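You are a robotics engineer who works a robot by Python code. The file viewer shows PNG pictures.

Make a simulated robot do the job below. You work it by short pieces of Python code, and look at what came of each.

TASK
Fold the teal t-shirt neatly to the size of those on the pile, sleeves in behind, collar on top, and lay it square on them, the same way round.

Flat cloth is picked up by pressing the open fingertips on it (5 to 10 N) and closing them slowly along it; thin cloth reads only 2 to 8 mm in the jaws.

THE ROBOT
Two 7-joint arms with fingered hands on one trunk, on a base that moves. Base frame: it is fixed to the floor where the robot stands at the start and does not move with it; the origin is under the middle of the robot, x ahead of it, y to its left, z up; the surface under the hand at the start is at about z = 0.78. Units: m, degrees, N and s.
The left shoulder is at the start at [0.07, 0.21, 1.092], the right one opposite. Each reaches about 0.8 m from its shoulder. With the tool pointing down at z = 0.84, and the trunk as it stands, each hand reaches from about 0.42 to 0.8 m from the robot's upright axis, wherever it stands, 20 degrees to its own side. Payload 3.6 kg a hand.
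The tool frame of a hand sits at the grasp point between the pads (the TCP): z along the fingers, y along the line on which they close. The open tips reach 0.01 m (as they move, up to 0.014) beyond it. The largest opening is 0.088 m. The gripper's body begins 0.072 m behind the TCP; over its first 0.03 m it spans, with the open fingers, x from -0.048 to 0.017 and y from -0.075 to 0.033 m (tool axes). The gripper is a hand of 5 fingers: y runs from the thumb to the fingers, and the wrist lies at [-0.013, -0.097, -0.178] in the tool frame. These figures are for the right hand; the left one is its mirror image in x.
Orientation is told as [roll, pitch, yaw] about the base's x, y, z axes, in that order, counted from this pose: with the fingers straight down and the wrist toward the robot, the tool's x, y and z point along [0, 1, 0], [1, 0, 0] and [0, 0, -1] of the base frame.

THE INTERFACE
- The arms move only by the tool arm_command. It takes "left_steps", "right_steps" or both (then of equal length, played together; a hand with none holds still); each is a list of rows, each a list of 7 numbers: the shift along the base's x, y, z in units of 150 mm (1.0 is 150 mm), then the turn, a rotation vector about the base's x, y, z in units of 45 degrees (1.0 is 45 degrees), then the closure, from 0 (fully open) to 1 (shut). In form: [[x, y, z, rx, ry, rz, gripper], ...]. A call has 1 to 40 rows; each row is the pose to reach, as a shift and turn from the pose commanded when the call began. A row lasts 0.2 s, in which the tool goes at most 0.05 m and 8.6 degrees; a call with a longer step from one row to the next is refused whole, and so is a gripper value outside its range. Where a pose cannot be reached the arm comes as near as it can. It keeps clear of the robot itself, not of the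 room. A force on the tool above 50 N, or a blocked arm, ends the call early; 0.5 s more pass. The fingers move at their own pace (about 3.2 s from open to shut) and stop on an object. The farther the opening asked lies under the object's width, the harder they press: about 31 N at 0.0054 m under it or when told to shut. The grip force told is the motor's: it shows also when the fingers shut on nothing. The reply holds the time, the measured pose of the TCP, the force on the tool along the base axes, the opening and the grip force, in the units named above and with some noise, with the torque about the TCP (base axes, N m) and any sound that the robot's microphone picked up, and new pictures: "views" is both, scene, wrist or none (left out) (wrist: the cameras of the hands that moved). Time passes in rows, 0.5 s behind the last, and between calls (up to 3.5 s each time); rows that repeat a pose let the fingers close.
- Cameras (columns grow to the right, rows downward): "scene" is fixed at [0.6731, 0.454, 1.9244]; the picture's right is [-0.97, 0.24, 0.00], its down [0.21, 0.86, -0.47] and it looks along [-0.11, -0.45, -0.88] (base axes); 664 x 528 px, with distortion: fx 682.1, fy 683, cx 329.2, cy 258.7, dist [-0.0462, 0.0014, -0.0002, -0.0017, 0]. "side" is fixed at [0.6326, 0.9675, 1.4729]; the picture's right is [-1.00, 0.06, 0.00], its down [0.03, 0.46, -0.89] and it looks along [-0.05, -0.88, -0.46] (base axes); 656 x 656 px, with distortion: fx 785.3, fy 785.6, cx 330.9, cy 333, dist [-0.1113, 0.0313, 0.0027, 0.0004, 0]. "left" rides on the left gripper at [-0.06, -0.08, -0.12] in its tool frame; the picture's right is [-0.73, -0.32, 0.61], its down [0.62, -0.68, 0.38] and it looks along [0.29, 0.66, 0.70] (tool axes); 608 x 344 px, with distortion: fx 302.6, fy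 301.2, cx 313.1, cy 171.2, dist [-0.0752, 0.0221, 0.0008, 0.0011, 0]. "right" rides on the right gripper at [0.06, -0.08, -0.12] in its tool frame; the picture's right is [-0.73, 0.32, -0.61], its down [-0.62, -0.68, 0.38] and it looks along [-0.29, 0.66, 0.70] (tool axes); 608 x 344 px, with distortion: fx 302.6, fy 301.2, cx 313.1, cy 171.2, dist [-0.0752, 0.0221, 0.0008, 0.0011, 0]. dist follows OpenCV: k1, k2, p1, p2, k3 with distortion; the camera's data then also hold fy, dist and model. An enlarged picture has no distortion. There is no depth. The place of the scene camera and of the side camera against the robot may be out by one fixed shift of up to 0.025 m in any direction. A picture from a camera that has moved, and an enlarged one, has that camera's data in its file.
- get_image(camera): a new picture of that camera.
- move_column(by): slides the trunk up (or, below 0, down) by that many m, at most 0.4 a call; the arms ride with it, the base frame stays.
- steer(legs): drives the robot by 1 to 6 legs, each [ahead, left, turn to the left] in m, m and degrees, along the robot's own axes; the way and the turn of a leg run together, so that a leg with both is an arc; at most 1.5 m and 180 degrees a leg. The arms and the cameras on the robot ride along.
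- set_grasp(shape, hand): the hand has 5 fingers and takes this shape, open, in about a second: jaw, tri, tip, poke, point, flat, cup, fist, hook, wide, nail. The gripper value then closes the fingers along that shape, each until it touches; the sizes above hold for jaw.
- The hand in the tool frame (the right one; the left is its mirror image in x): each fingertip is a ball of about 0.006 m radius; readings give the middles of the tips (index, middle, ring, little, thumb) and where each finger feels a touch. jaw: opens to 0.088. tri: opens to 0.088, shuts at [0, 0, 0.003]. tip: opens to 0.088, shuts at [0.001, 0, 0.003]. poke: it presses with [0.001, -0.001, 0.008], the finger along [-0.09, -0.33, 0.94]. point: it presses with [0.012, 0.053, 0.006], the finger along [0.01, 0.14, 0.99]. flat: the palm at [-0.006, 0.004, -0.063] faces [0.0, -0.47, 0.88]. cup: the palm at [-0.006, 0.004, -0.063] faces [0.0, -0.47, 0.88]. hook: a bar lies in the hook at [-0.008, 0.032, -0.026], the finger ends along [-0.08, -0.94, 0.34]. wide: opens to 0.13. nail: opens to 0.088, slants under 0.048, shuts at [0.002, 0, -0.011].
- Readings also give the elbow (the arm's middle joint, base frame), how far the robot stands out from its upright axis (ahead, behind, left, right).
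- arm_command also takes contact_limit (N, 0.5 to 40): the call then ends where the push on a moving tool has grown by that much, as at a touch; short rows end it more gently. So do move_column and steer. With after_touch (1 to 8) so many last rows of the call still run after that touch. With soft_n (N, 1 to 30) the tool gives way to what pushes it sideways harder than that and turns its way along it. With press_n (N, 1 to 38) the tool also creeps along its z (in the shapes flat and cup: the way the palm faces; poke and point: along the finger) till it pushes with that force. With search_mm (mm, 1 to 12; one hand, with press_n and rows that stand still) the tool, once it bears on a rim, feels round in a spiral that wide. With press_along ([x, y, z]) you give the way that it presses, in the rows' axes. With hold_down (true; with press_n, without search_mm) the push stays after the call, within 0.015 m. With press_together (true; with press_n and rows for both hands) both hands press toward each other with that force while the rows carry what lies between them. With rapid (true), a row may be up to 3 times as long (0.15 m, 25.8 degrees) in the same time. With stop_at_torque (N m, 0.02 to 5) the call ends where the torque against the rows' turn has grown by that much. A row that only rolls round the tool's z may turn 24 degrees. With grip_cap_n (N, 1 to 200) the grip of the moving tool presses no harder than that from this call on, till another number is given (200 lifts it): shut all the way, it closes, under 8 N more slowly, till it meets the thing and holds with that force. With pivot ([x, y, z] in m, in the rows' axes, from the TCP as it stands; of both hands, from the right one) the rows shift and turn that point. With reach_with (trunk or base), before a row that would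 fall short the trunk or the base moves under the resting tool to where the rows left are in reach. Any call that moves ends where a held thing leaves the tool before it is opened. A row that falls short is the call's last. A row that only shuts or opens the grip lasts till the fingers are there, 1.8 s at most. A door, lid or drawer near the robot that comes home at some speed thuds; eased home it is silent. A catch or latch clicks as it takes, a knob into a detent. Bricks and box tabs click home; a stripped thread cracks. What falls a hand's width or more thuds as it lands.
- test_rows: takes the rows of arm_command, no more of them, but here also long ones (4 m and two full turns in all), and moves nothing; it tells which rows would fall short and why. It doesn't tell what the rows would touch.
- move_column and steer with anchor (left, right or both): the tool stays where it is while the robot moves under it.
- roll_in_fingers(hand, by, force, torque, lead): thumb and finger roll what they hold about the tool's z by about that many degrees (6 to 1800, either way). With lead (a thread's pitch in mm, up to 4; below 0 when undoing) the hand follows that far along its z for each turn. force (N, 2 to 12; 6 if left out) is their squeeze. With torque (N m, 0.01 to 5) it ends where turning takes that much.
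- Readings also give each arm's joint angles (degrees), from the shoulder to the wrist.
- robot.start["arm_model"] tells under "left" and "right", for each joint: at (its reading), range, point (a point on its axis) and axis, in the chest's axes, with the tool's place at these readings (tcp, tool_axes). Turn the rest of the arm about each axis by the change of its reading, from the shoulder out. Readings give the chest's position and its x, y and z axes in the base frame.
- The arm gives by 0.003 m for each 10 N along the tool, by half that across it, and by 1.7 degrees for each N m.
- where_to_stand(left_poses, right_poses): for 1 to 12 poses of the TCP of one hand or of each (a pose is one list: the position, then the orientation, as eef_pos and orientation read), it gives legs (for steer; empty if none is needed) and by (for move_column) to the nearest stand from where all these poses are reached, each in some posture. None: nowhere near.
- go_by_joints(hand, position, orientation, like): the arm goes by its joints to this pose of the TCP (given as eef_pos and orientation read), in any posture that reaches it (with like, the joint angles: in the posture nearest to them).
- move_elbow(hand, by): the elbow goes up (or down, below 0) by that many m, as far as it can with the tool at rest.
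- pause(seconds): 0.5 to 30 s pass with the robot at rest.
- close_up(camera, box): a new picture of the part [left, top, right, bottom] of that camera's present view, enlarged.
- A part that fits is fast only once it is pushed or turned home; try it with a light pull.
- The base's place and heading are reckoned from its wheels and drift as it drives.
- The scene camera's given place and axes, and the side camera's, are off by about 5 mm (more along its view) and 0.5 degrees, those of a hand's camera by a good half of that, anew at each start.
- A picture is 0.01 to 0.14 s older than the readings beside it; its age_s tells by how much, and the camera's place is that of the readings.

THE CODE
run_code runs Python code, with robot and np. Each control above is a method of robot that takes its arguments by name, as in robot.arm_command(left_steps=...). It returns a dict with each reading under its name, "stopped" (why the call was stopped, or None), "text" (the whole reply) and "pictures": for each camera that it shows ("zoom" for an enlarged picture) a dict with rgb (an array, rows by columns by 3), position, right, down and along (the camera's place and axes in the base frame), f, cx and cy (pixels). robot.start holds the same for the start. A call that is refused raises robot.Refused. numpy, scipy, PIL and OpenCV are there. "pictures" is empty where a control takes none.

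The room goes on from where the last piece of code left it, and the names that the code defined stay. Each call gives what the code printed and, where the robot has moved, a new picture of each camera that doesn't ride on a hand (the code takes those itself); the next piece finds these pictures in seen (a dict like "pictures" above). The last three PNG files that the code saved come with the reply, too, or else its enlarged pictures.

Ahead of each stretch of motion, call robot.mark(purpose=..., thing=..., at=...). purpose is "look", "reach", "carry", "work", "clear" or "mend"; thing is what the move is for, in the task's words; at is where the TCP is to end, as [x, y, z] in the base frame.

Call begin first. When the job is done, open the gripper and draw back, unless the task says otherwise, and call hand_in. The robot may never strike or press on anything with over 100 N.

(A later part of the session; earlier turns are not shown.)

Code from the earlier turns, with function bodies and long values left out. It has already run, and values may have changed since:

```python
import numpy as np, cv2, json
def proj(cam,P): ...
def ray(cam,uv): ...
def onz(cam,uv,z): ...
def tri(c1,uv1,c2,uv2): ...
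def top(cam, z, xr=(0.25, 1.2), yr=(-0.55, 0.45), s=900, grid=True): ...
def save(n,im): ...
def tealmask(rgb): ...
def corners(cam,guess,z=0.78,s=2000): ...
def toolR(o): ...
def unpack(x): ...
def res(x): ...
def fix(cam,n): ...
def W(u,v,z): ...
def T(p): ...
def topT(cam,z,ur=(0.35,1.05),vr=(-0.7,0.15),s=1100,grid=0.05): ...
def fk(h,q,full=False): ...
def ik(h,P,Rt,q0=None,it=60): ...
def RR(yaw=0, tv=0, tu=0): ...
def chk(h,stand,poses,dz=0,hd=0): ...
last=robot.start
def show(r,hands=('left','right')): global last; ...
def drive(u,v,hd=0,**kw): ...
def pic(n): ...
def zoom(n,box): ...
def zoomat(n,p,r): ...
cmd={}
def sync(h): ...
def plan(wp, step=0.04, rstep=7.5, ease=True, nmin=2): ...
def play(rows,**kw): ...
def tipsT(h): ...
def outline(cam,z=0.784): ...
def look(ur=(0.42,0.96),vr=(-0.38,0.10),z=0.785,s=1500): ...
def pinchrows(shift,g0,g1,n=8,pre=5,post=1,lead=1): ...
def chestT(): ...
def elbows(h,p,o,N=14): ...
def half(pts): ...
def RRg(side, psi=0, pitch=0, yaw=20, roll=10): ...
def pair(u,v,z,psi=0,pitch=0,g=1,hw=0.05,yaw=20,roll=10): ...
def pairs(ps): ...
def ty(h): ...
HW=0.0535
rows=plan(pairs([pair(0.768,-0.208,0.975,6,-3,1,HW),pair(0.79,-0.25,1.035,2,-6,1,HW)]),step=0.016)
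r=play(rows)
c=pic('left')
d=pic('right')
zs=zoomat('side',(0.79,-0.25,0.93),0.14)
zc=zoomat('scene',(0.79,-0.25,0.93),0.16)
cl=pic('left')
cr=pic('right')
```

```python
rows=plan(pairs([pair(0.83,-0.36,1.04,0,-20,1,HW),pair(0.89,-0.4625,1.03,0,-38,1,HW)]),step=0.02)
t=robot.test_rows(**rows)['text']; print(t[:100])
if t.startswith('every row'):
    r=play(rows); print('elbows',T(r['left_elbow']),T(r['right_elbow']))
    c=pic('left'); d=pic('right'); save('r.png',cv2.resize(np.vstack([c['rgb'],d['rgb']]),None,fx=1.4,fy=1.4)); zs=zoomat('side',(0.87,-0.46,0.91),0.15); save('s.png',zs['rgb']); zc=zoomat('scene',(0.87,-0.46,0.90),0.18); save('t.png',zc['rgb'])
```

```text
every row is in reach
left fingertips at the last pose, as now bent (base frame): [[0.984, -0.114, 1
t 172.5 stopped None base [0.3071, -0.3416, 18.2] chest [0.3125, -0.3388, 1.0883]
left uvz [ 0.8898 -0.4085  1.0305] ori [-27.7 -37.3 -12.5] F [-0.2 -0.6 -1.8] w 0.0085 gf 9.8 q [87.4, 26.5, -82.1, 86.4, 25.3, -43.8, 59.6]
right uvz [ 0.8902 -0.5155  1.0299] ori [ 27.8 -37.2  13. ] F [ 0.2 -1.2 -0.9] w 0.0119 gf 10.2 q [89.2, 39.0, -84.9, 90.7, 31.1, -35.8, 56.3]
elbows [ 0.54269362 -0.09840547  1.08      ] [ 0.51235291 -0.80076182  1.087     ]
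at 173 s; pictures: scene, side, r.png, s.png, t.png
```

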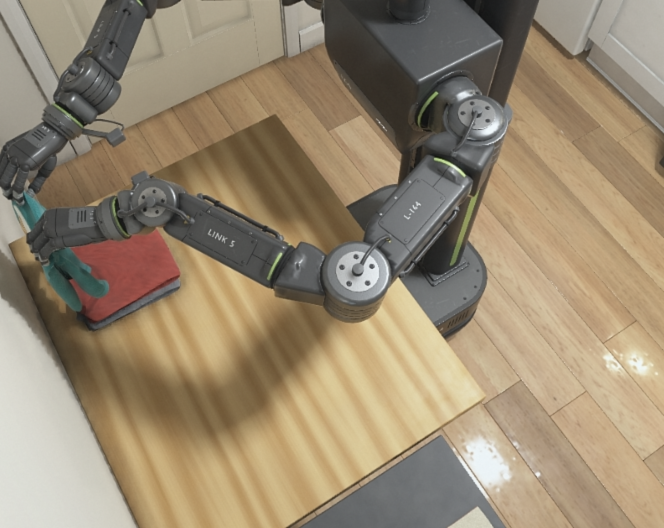

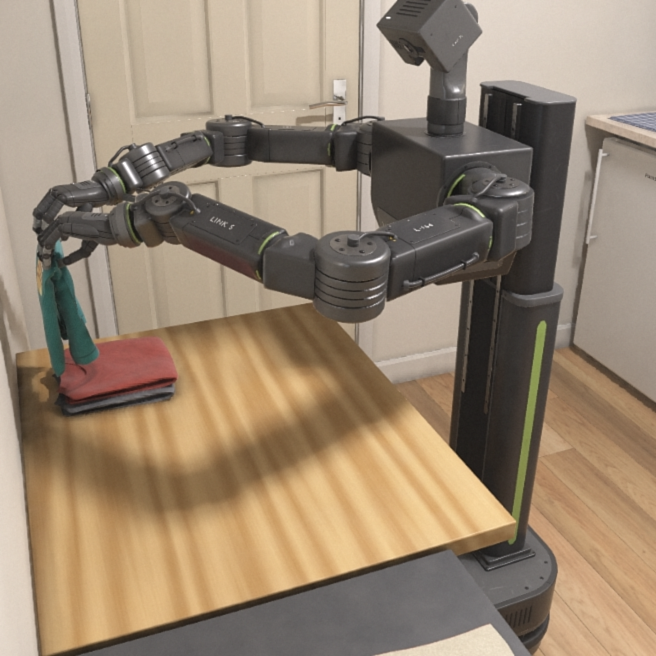

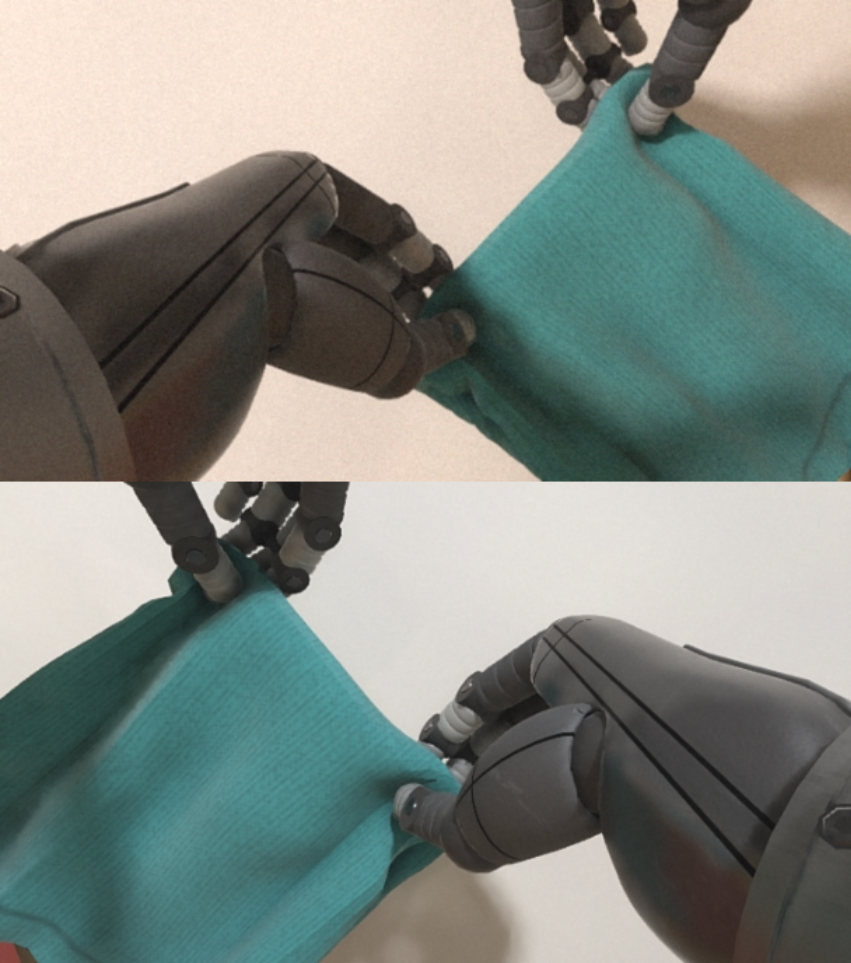

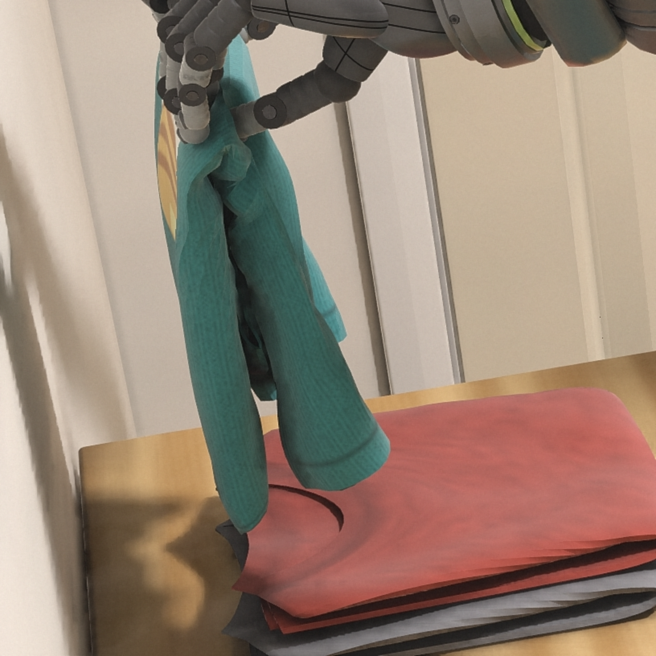

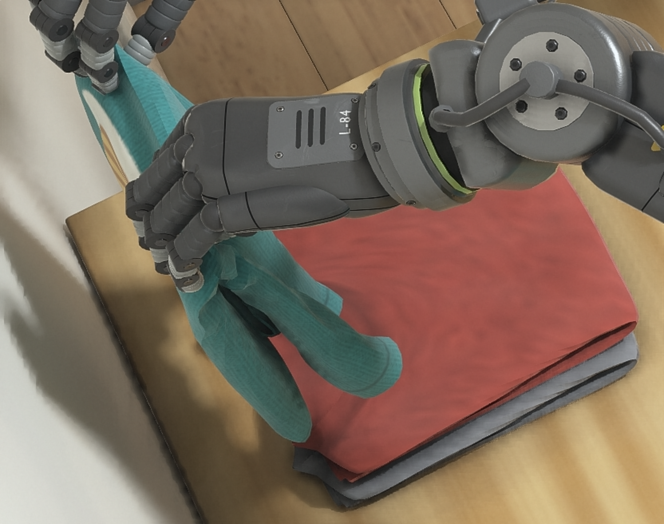

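```python
for k,(a,b) in {'shoulderL':((300,441),(245,531)),'hemL':((365,397),(325,491)),'hemL outer':((402,355),(390,448)),'hemR':((342,303),(345,338))}.items():
    p,e=tri(zc,a,zs,b); print(k,T(p).round(3),round(e,4))
print('table far corner',T(tri(zc,(66,219),zs,(80,450))[0]).round(3))
save('a.png',zoom('scene',[0,130,130,330])['rgb'])
```

```text
shoulderL [ 0.913 -0.393  0.853] 0.0015
hemL [ 0.876 -0.392  0.865] 0.0033
hemL outer [ 0.848 -0.396  0.879] 0.0006
hemR [ 0.859 -0.409  0.928] 0.0001
table far corner [ 0.983 -0.641  0.778]
at 173 s; pictures: a.png
```

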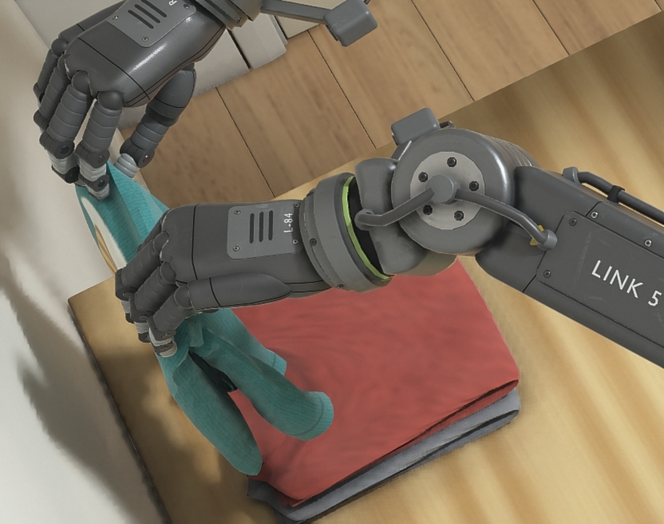

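```python
vc=-0.4625
rows=plan(pairs([pair(0.922,vc,1.015,0,-38,1,HW),pair(0.927,vc,0.974,0,-38,1,HW),pair(0.888,vc,0.954,0,-38,1,HW),pair(0.85,vc,0.934,0,-38,1,HW)]),step=0.011)
t=robot.test_rows(**rows)['text']; print(t[:100])
if t.startswith('every row'):
    r=play(rows); print('elbows',T(r['left_elbow']),T(r['right_elbow']))
    c=pic('left'); d=pic('right'); save('r.png',cv2.resize(np.vstack([c['rgb'],d['rgb']]),None,fx=1.4,fy=1.4)); zs=zoomat('side',(0.86,-0.44,0.86),0.13); save('s.png',zs['rgb']); zc=zoomat('scene',(0.86,-0.46,0.86),0.17); save('t.png',zc['rgb'])
```

```text
every row is in reach
left fingertips at the last pose, as now bent (base frame): [[0.946, -0.127, 0
t 177.3 stopped None base [0.3071, -0.3416, 18.2] chest [0.3121, -0.3389, 1.0902]
left uvz [ 0.8492 -0.4084  0.9347] ori [-27.7 -37.3 -12.5] F [ 1.1 -0.9 -1.2] w 0.0085 gf 10.4 q [73.1, 29.9, -81.1, 96.1, 6.7, -46.6, 68.8]
right uvz [ 0.8497 -0.5157  0.9333] ori [ 27.8 -37.2  13. ] F [ 0.3 -0.4 -1.6] w 0.0119 gf 10.0 q [71.5, 42.7, -79.2, 100.2, 10.2, -37.8, 65.9]
elbows [ 0.52529284 -0.0810212   1.013     ] [ 0.48895987 -0.81721677  1.018     ]
at 177 s; pictures: scene, side, r.png, s.png, t.png
```

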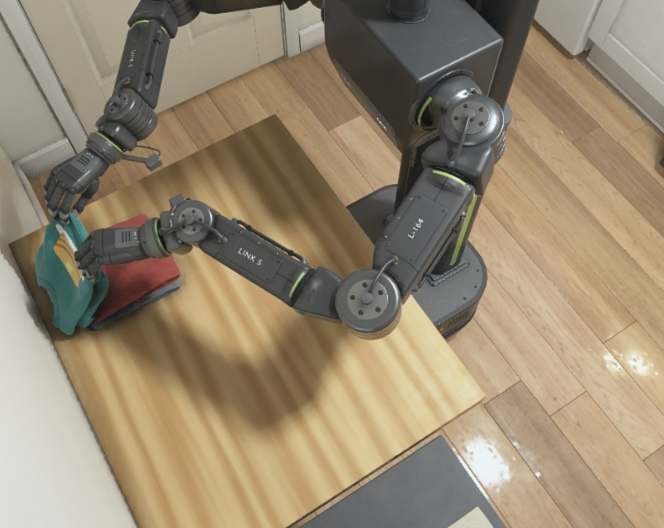

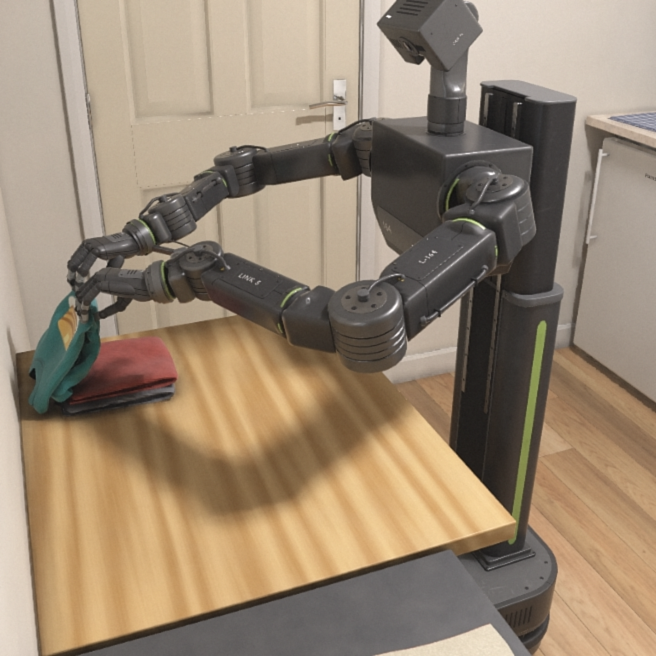

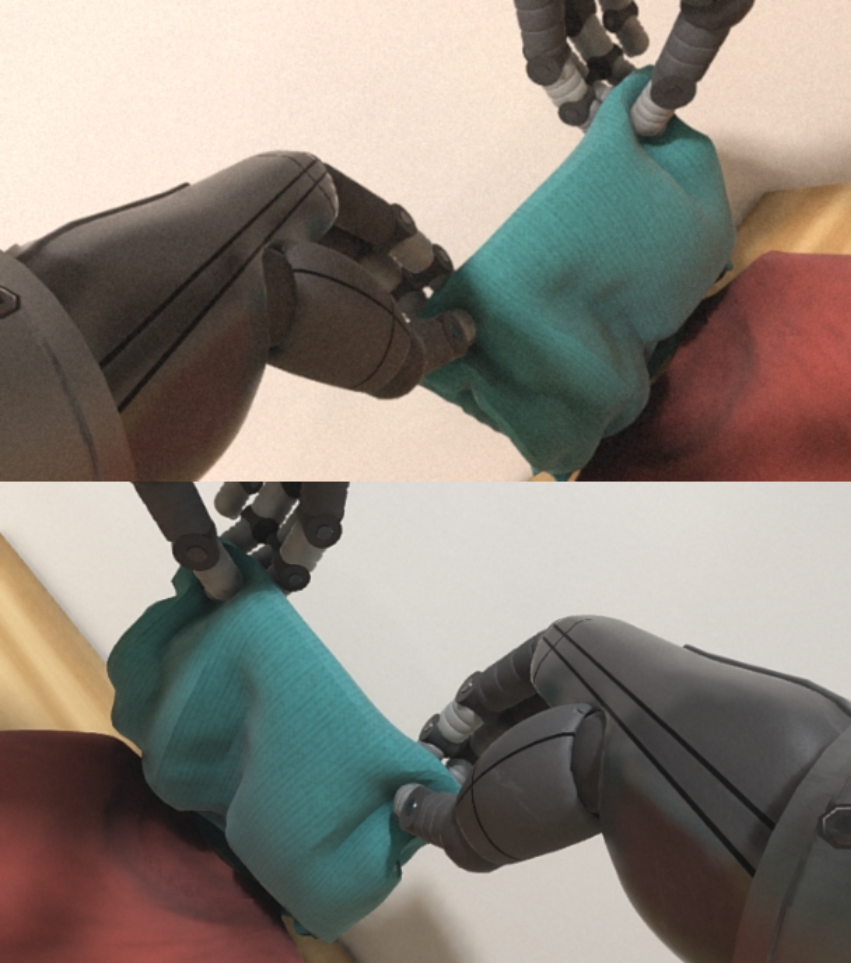

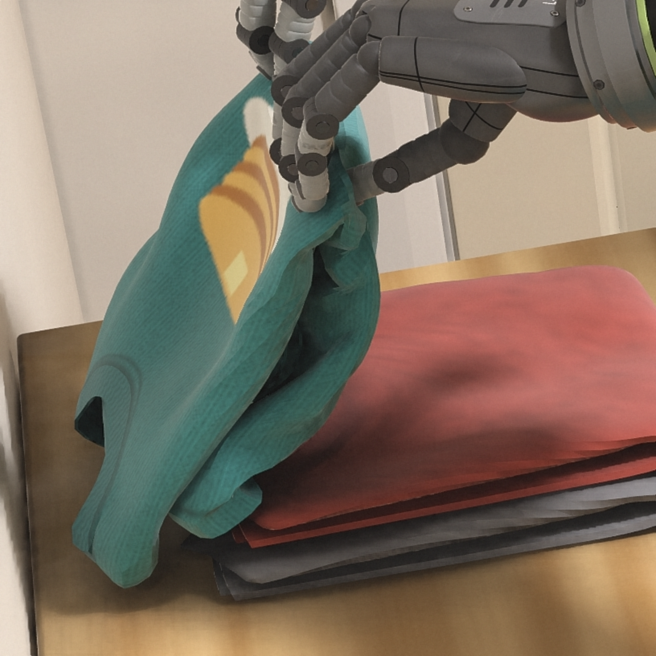

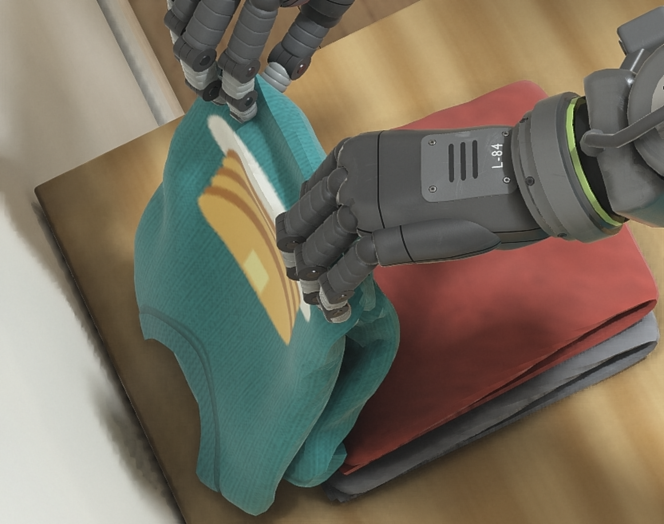

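```python
rows=plan(pairs([pair(0.81,vc,0.908,0,-38,1,HW),pair(0.777,vc,0.878,0,-38,1,HW),pair(0.756,vc,0.852,0,-38,1,HW)]),step=0.010)
t=robot.test_rows(**rows)['text']; print(t[:100])
def pilelook(z=0.83):
    a=zoom('scene',[30,190,220,345]); b=zoom('side',[30,290,210,440])
    save('top.png',np.hstack([topT(x,z,(0.68,0.98),(-0.60,-0.33),2400,0.02) for x in (a,b)])); save('s.png',b['rgb']); save('t.png',a['rgb']); return a,b
if t.startswith('every row'):
    r=play(rows); print('elbows',T(r['left_elbow']),T(r['right_elbow']))
    zc,zs=pilelook()
```

```text
every row is in reach
left fingertips at the last pose, as now bent (base frame): [[0.857, -0.156, 0
t 180.4 stopped None base [0.3071, -0.3416, 18.2] chest [0.3115, -0.3391, 1.0914]
left uvz [ 0.7554 -0.4082  0.8529] ori [-27.8 -37.4 -12.5] F [ 0.5 -1.1 -1.1] w 0.0085 gf 9.6 q [58.1, 35.0, -83.1, 112.0, -12.4, -56.0, 76.8]
right uvz [ 0.7558 -0.5158  0.8519] ori [ 27.8 -37.2  13. ] F [ 0.6 -0.7 -0.8] w 0.0119 gf 10.0 q [53.6, 49.2, -77.6, 116.2, -11.9, -45.0, 76.9]
elbows [ 0.48480428 -0.05700711  0.953     ] [ 0.43805966 -0.84348784  0.965     ]
at 180 s; pictures: scene, side, top.png, s.png, t.png
```

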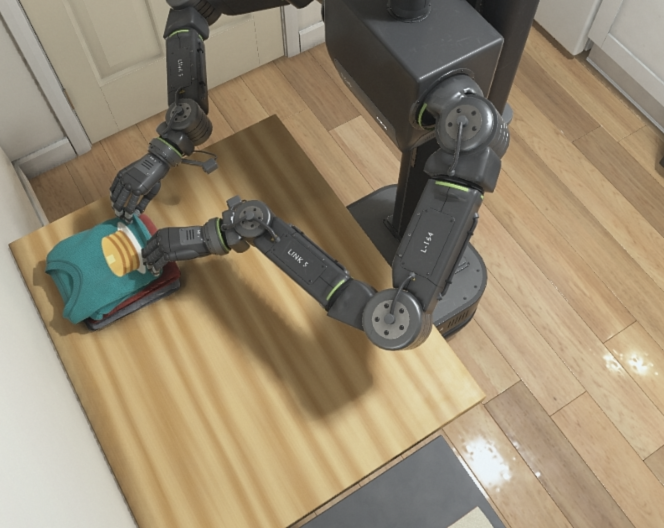

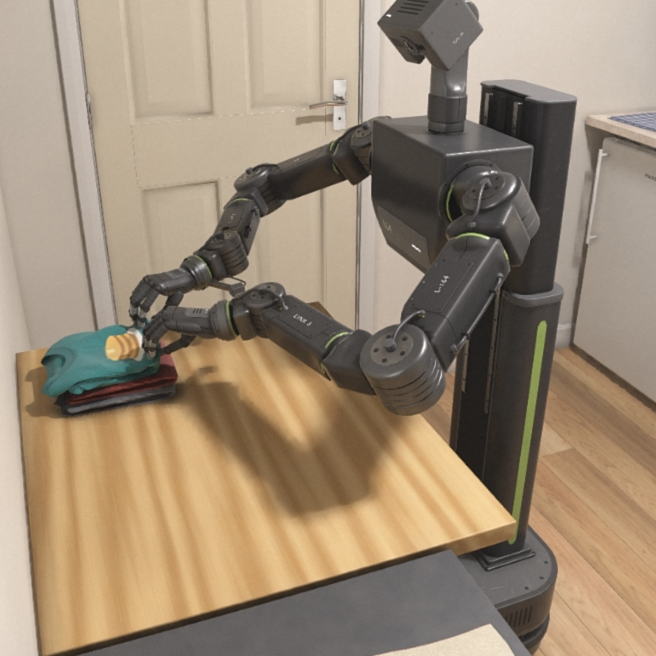

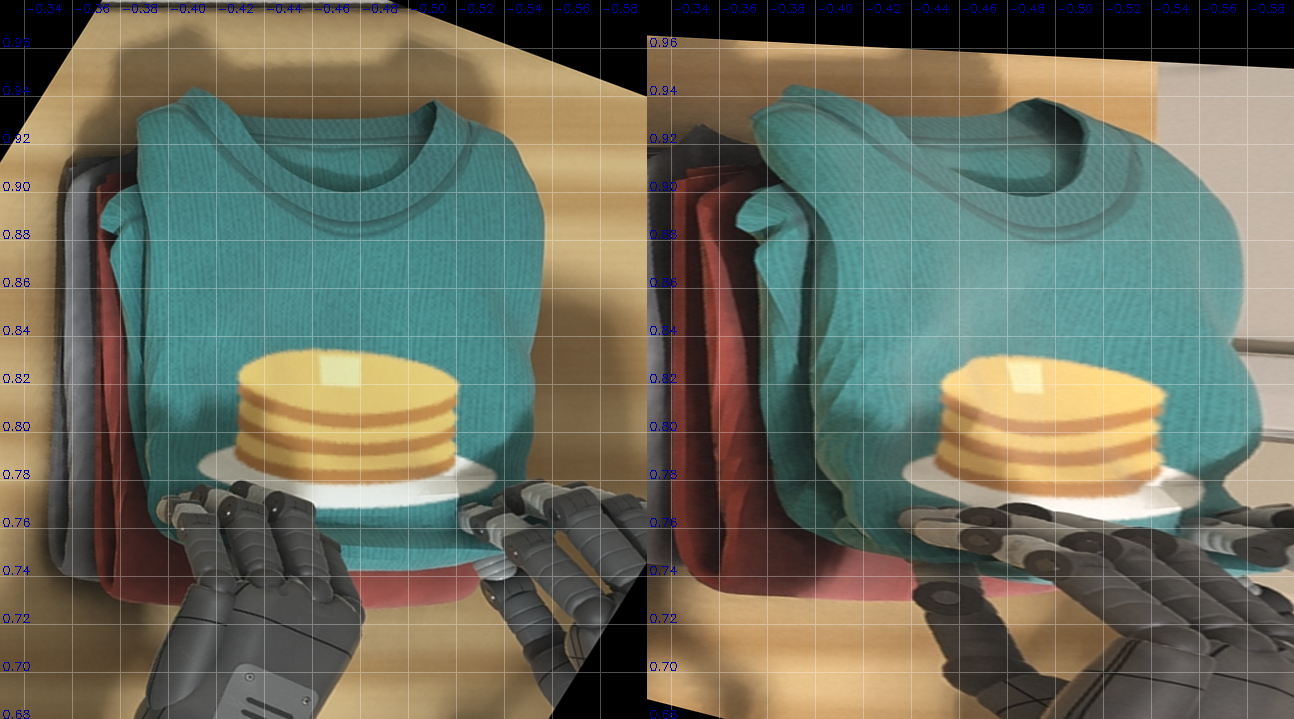

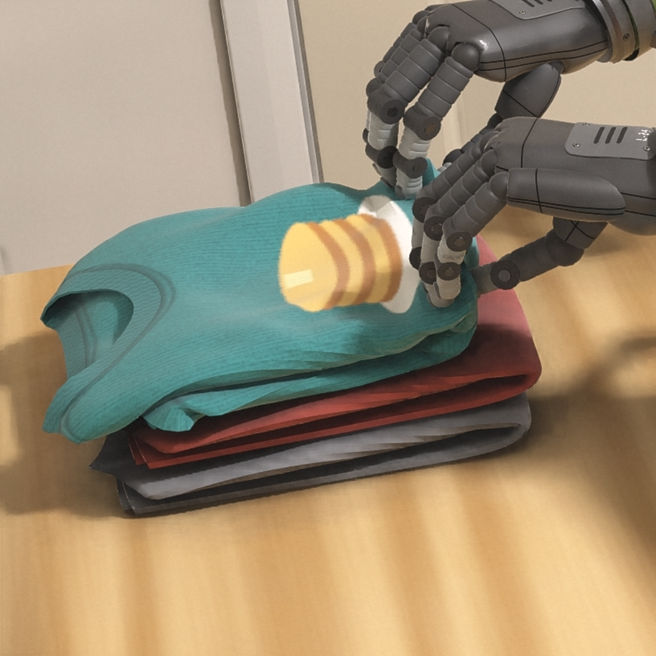

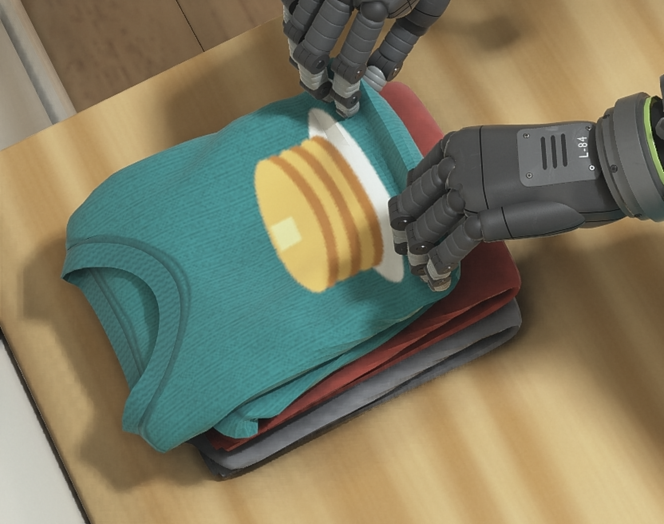

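```python
print(cmd)
print(last['text'])
cams=pilelook()
```

```text
{'left': {'p': array([ 0.8464705, -0.1493455,  0.852    ]), 'R': array([[ 0.05882345,  0.77426466,  0.63012224],
       [ 0.99489636, -0.0973078 ,  0.02669126],
       [ 0.08198191,  0.62533625, -0.77603707]]), 'g': np.float64(1.0)}, 'right': {'p': array([ 0.8802585, -0.25087  ,  0.8519995]), 'R': array([[-0.64327346,  0.56154188,  0.52045171],
       [ 0.76123402,  0.54187639,  0.35622009],
       [-0.081988  ,  0.62533247, -0.77603948]]), 'g': np.float64(1.0)}}
time: 180.4
left_eef_pos: [0.8457, -0.1488, 0.8529]
left_orientation: [6.2, -38.7, -7.3]
left_force: [0.8, -0.9, -1.1]
left_ft_torque: [0.0, -0.2, 0.03]
left_grip_width: 0.0085
left_finger_force: 9.6
left_shape: jaw
left_fingertips: [[-0.0051, 0.0123, 0.0023], [0.0097, 0.0111, 0.0032], [0.0232, 0.0062, 0.0005], [0.0356, 0.0064, -0.0113], [-0.0015, -0.0036, 0.0002]]
left_joint angles: [58.1, 35.0, -83.1, 112.0, -12.4, -56.0, 76.8]
left_elbow: [0.478, 0.099, 0.953]
right_eef_pos: [0.88, -0.2507, 0.8519]
right_orientation: [-5.6, -38.7, 43.8]
right_force: [0.8, -0.5, -0.8]
right_ft_torque: [0.06, -0.06, 0.19]
right_grip_width: 0.0119
right_finger_force: 10.0
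right_shape: jaw
right_fingertips: [[0.0049, 0.012, 0.0031], [-0.0102, 0.0115, 0.0016], [-0.0228, 0.0075, 0.0008], [-0.0366, 0.0089, -0.0103], [0.0022, -0.0038, 0.0002]]
right_joint angles: [53.6, 49.2, -77.6, 116.2, -11.9, -45.0, 76.9]
right_elbow: [0.682, -0.662, 0.965]
left joints allow a turn about the tool's z of: [330.0, -60.0]
right joints allow a turn about the tool's z of: [70.0, -310.0]
trunk travel left (down, up): [-0.627, 0.313]
robot x, y, heading: [0.3071, -0.3416, 18.2]
stands out: [0.6, 0.27, 0.42, 0.49]
chest position: [0.3115, -0.3391, 1.0914]
chest axes: [[0.9489, 0.3156, -0.0028], [-0.3156, 0.9489, 0.0003], [0.0028, 0.0006, 1.0]]
stops so far: 1
at 180 s; pictures: top.png, s.png, t.png
```

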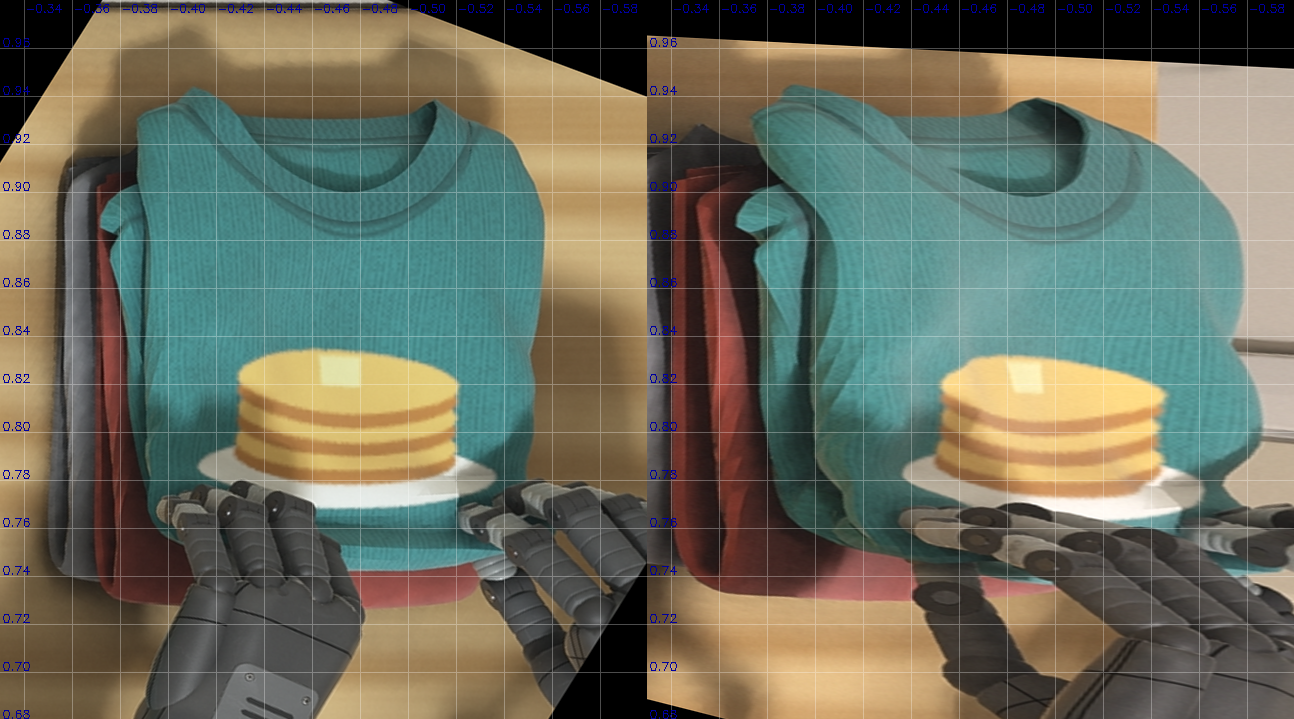

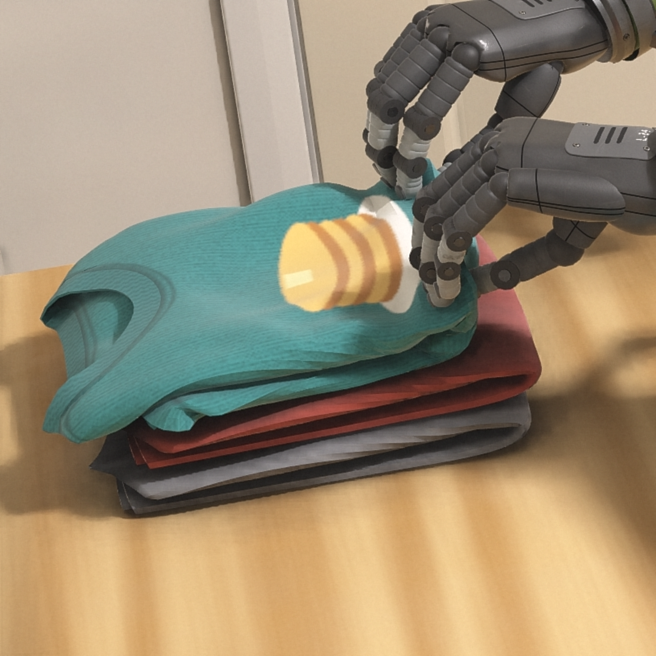

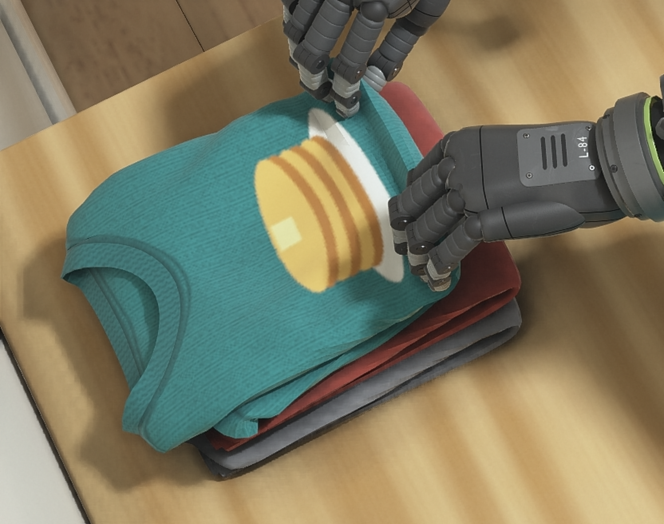

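```python
robot.mark(purpose='carry',thing='teal t-shirt',at=W(0.736,vc,0.841).tolist())
rows=plan(pairs([pair(0.745,vc,0.850,0,-37,1,HW),pair(0.736,vc,0.841,0,-36,1,HW)]),step=0.006,nmin=4)
last=play(rows)
print(last['left_elbow'],last['right_elbow'])
cams=pilelook()
```

```text
t 181.7 stopped None base [0.3071, -0.3416, 18.2] chest [0.3114, -0.3391, 1.0914]
left uvz [ 0.7355 -0.4082  0.8417] ori [-27.2 -35.6 -12.1] F [ 1.1 -1.  -0.7] w 0.0082 gf 9.6 q [56.1, 35.7, -83.4, 114.9, -12.5, -58.1, 76.7]
right uvz [ 0.7361 -0.5158  0.8407] ori [ 27.2 -35.2  12.4] F [ 1.4 -0.9 -0.5] w 0.0116 gf 9.6 q [51.9, 50.4, -78.0, 119.2, -11.6, -47.1, 76.6]
[0.471, 0.1, 0.946] [0.676, -0.669, 0.962]
at 182 s; pictures: scene, side, top.png, s.png, t.png
```

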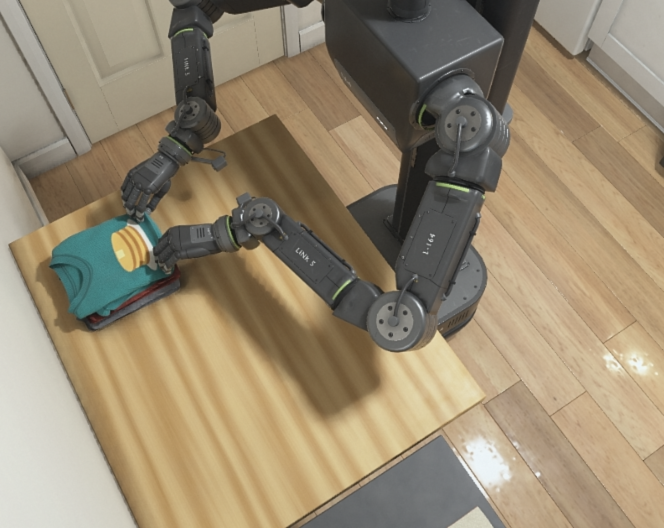

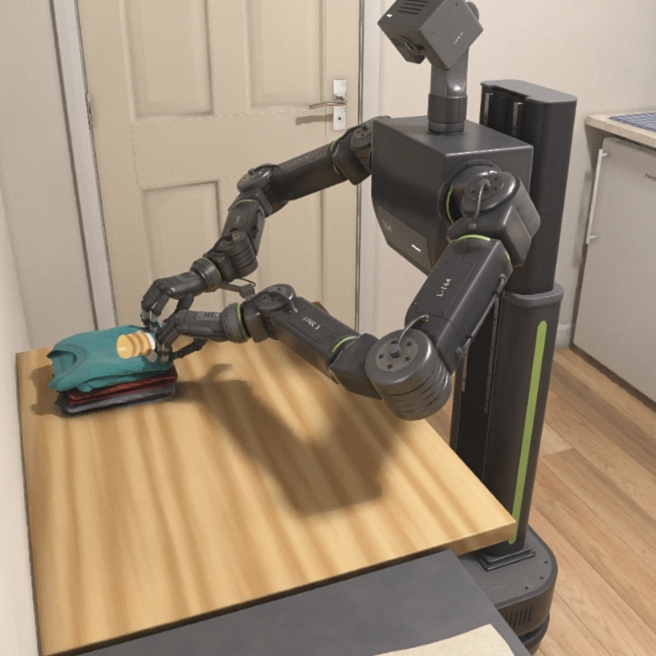

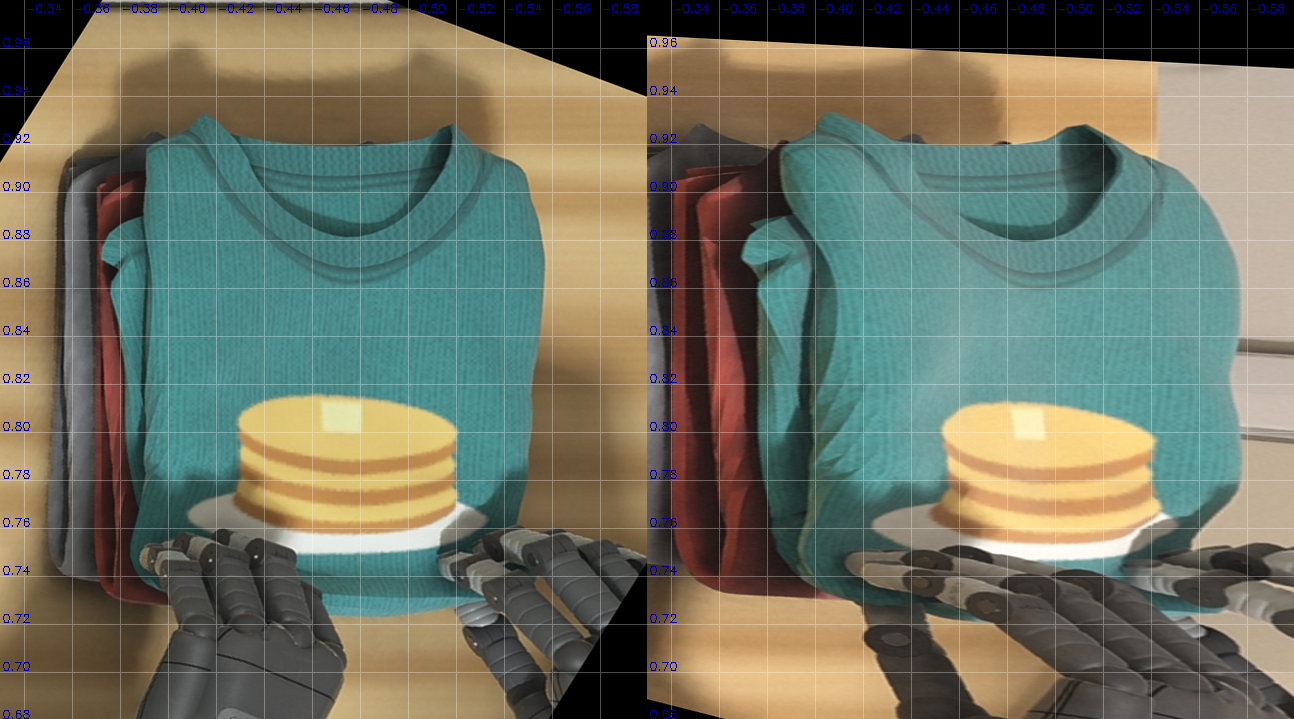

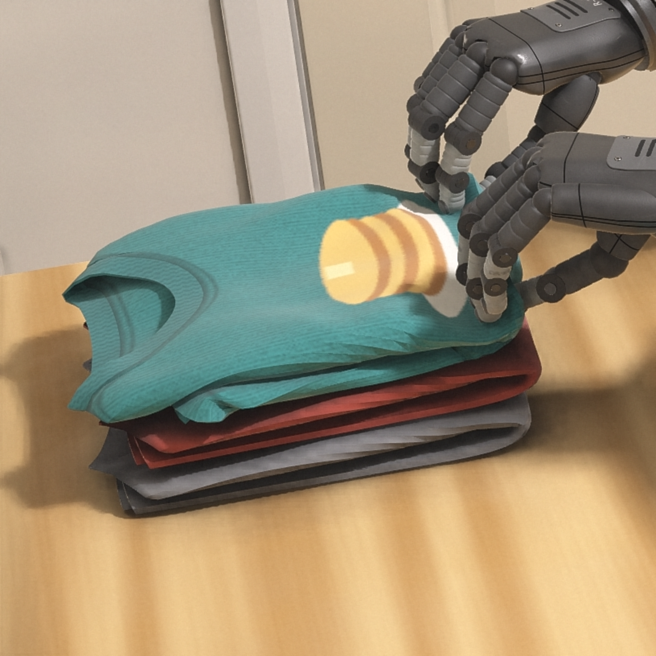

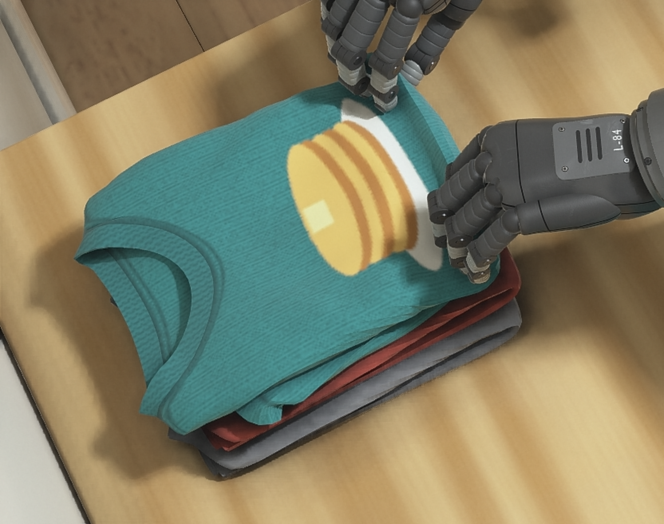

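```python
robot.mark(purpose='clear',thing='teal t-shirt',at=W(0.716,vc,0.862).tolist())
rows=plan(pairs([pair(0.734,vc,0.841,0,-36,0.88,HW),pair(0.728,vc,0.845,0,-36,0.72,HW),pair(0.722,vc,0.852,0,-35,0.56,HW),pair(0.716,vc,0.862,0,-34,0.45,HW)]),step=0.004,nmin=9,ease=False)
print(len(rows['left_steps']))
last=play(rows)
print(last['left_elbow'],last['right_elbow']); print(tipsT('left').round(3),tipsT('right').round(3))
cams=pilelook()
```

```text
9
t 184.0 stopped None base [0.3071, -0.3416, 18.2] chest [0.3113, -0.3392, 1.0914]
left uvz [ 0.7155 -0.4079  0.8626] ori [-26.7 -33.6 -11.9] F [ 0.4  0.5 -2. ] w 0.0469 gf 0.0 q [58.8, 37.1, -83.5, 121.0, -7.1, -63.2, 75.3]
right uvz [ 0.7158 -0.5156  0.8613] ori [ 26.7 -33.3  12. ] F [ 0.3 -2.  -1.4] w 0.0473 gf 0.1 q [55.0, 52.8, -78.9, 125.4, -5.7, -51.5, 74.7]
[0.472, 0.107, 0.958] [0.678, -0.678, 0.976]
[[ 0.738 -0.423  0.877]
 [ 0.744 -0.41   0.878]
 [ 0.747 -0.396  0.881]
 [ 0.748 -0.384  0.892]
 [ 0.693 -0.398  0.843]] [[ 0.738 -0.5    0.876]
 [ 0.743 -0.514  0.876]
 [ 0.746 -0.527  0.88 ]
 [ 0.749 -0.539  0.891]
 [ 0.694 -0.526  0.842]]
at 184 s; pictures: scene, side, top.png, s.png, t.png
```

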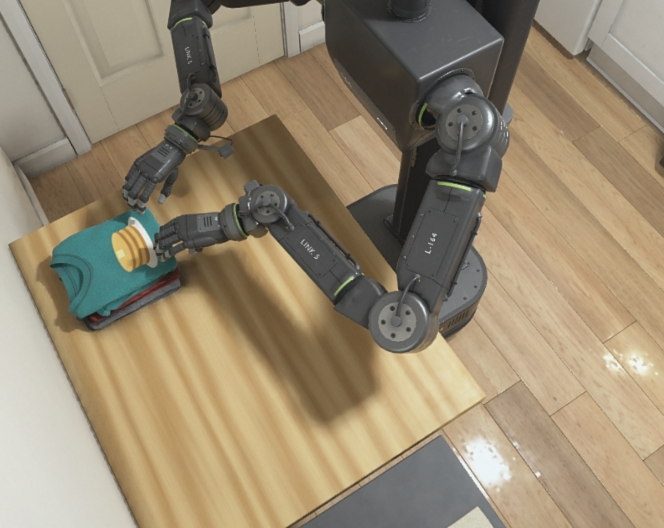

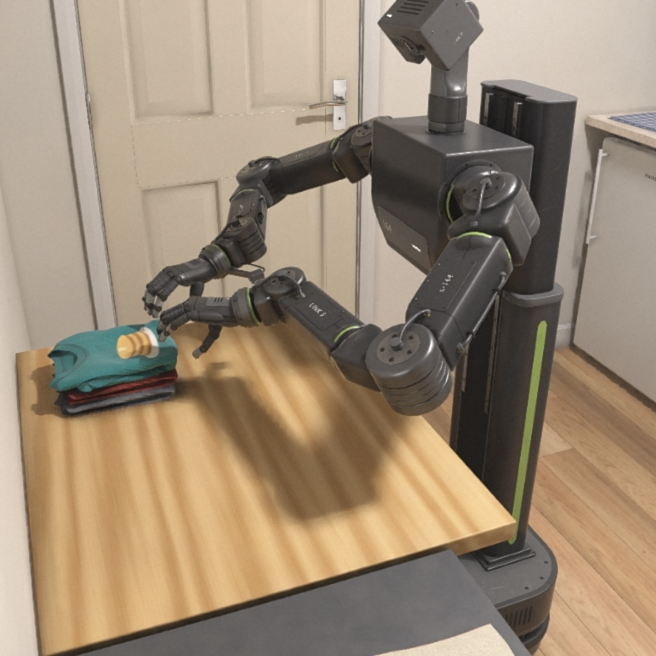

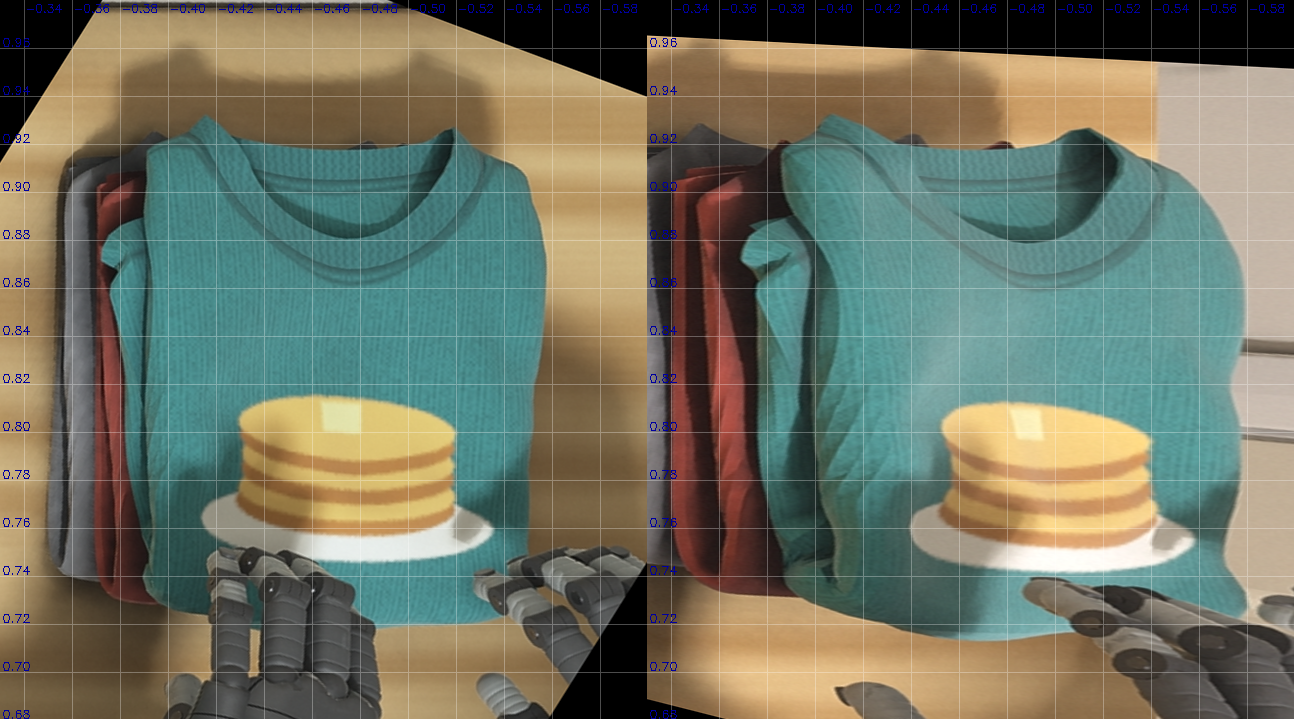

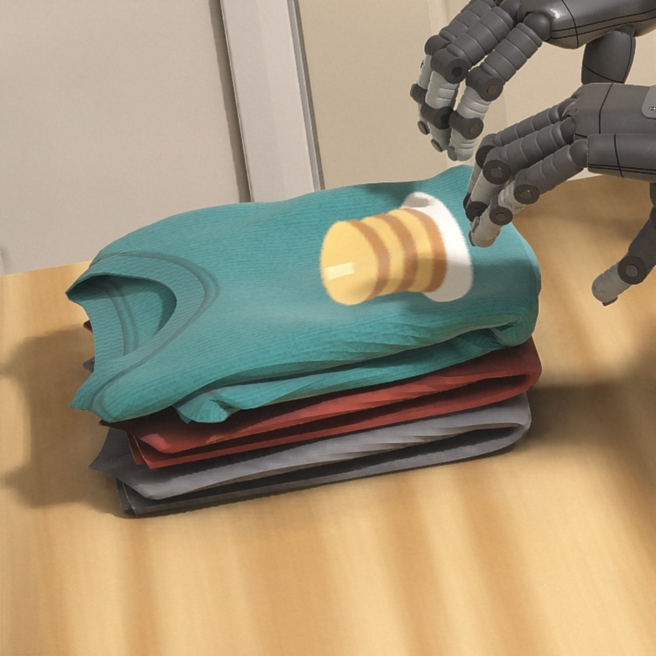

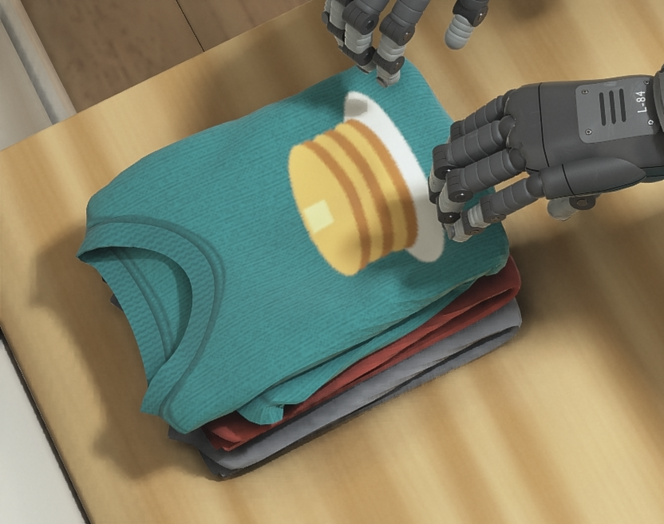

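```python
l=pic('left'); r=pic('right')
save('l.png',cv2.resize(np.ascontiguousarray(l['rgb']).astype(np.uint8),None,fx=2,fy=2,interpolation=cv2.INTER_CUBIC)); save('r.png',cv2.resize(np.ascontiguousarray(r['rgb']).astype(np.uint8),None,fx=2,fy=2,interpolation=cv2.INTER_CUBIC))
print(T(l['position']),T(r['position']))
```

```text
[ 0.56811051 -0.4150323   0.911     ] [ 0.56755407 -0.50854113  0.9109    ]
at 184 s; pictures: l.png, r.png
```

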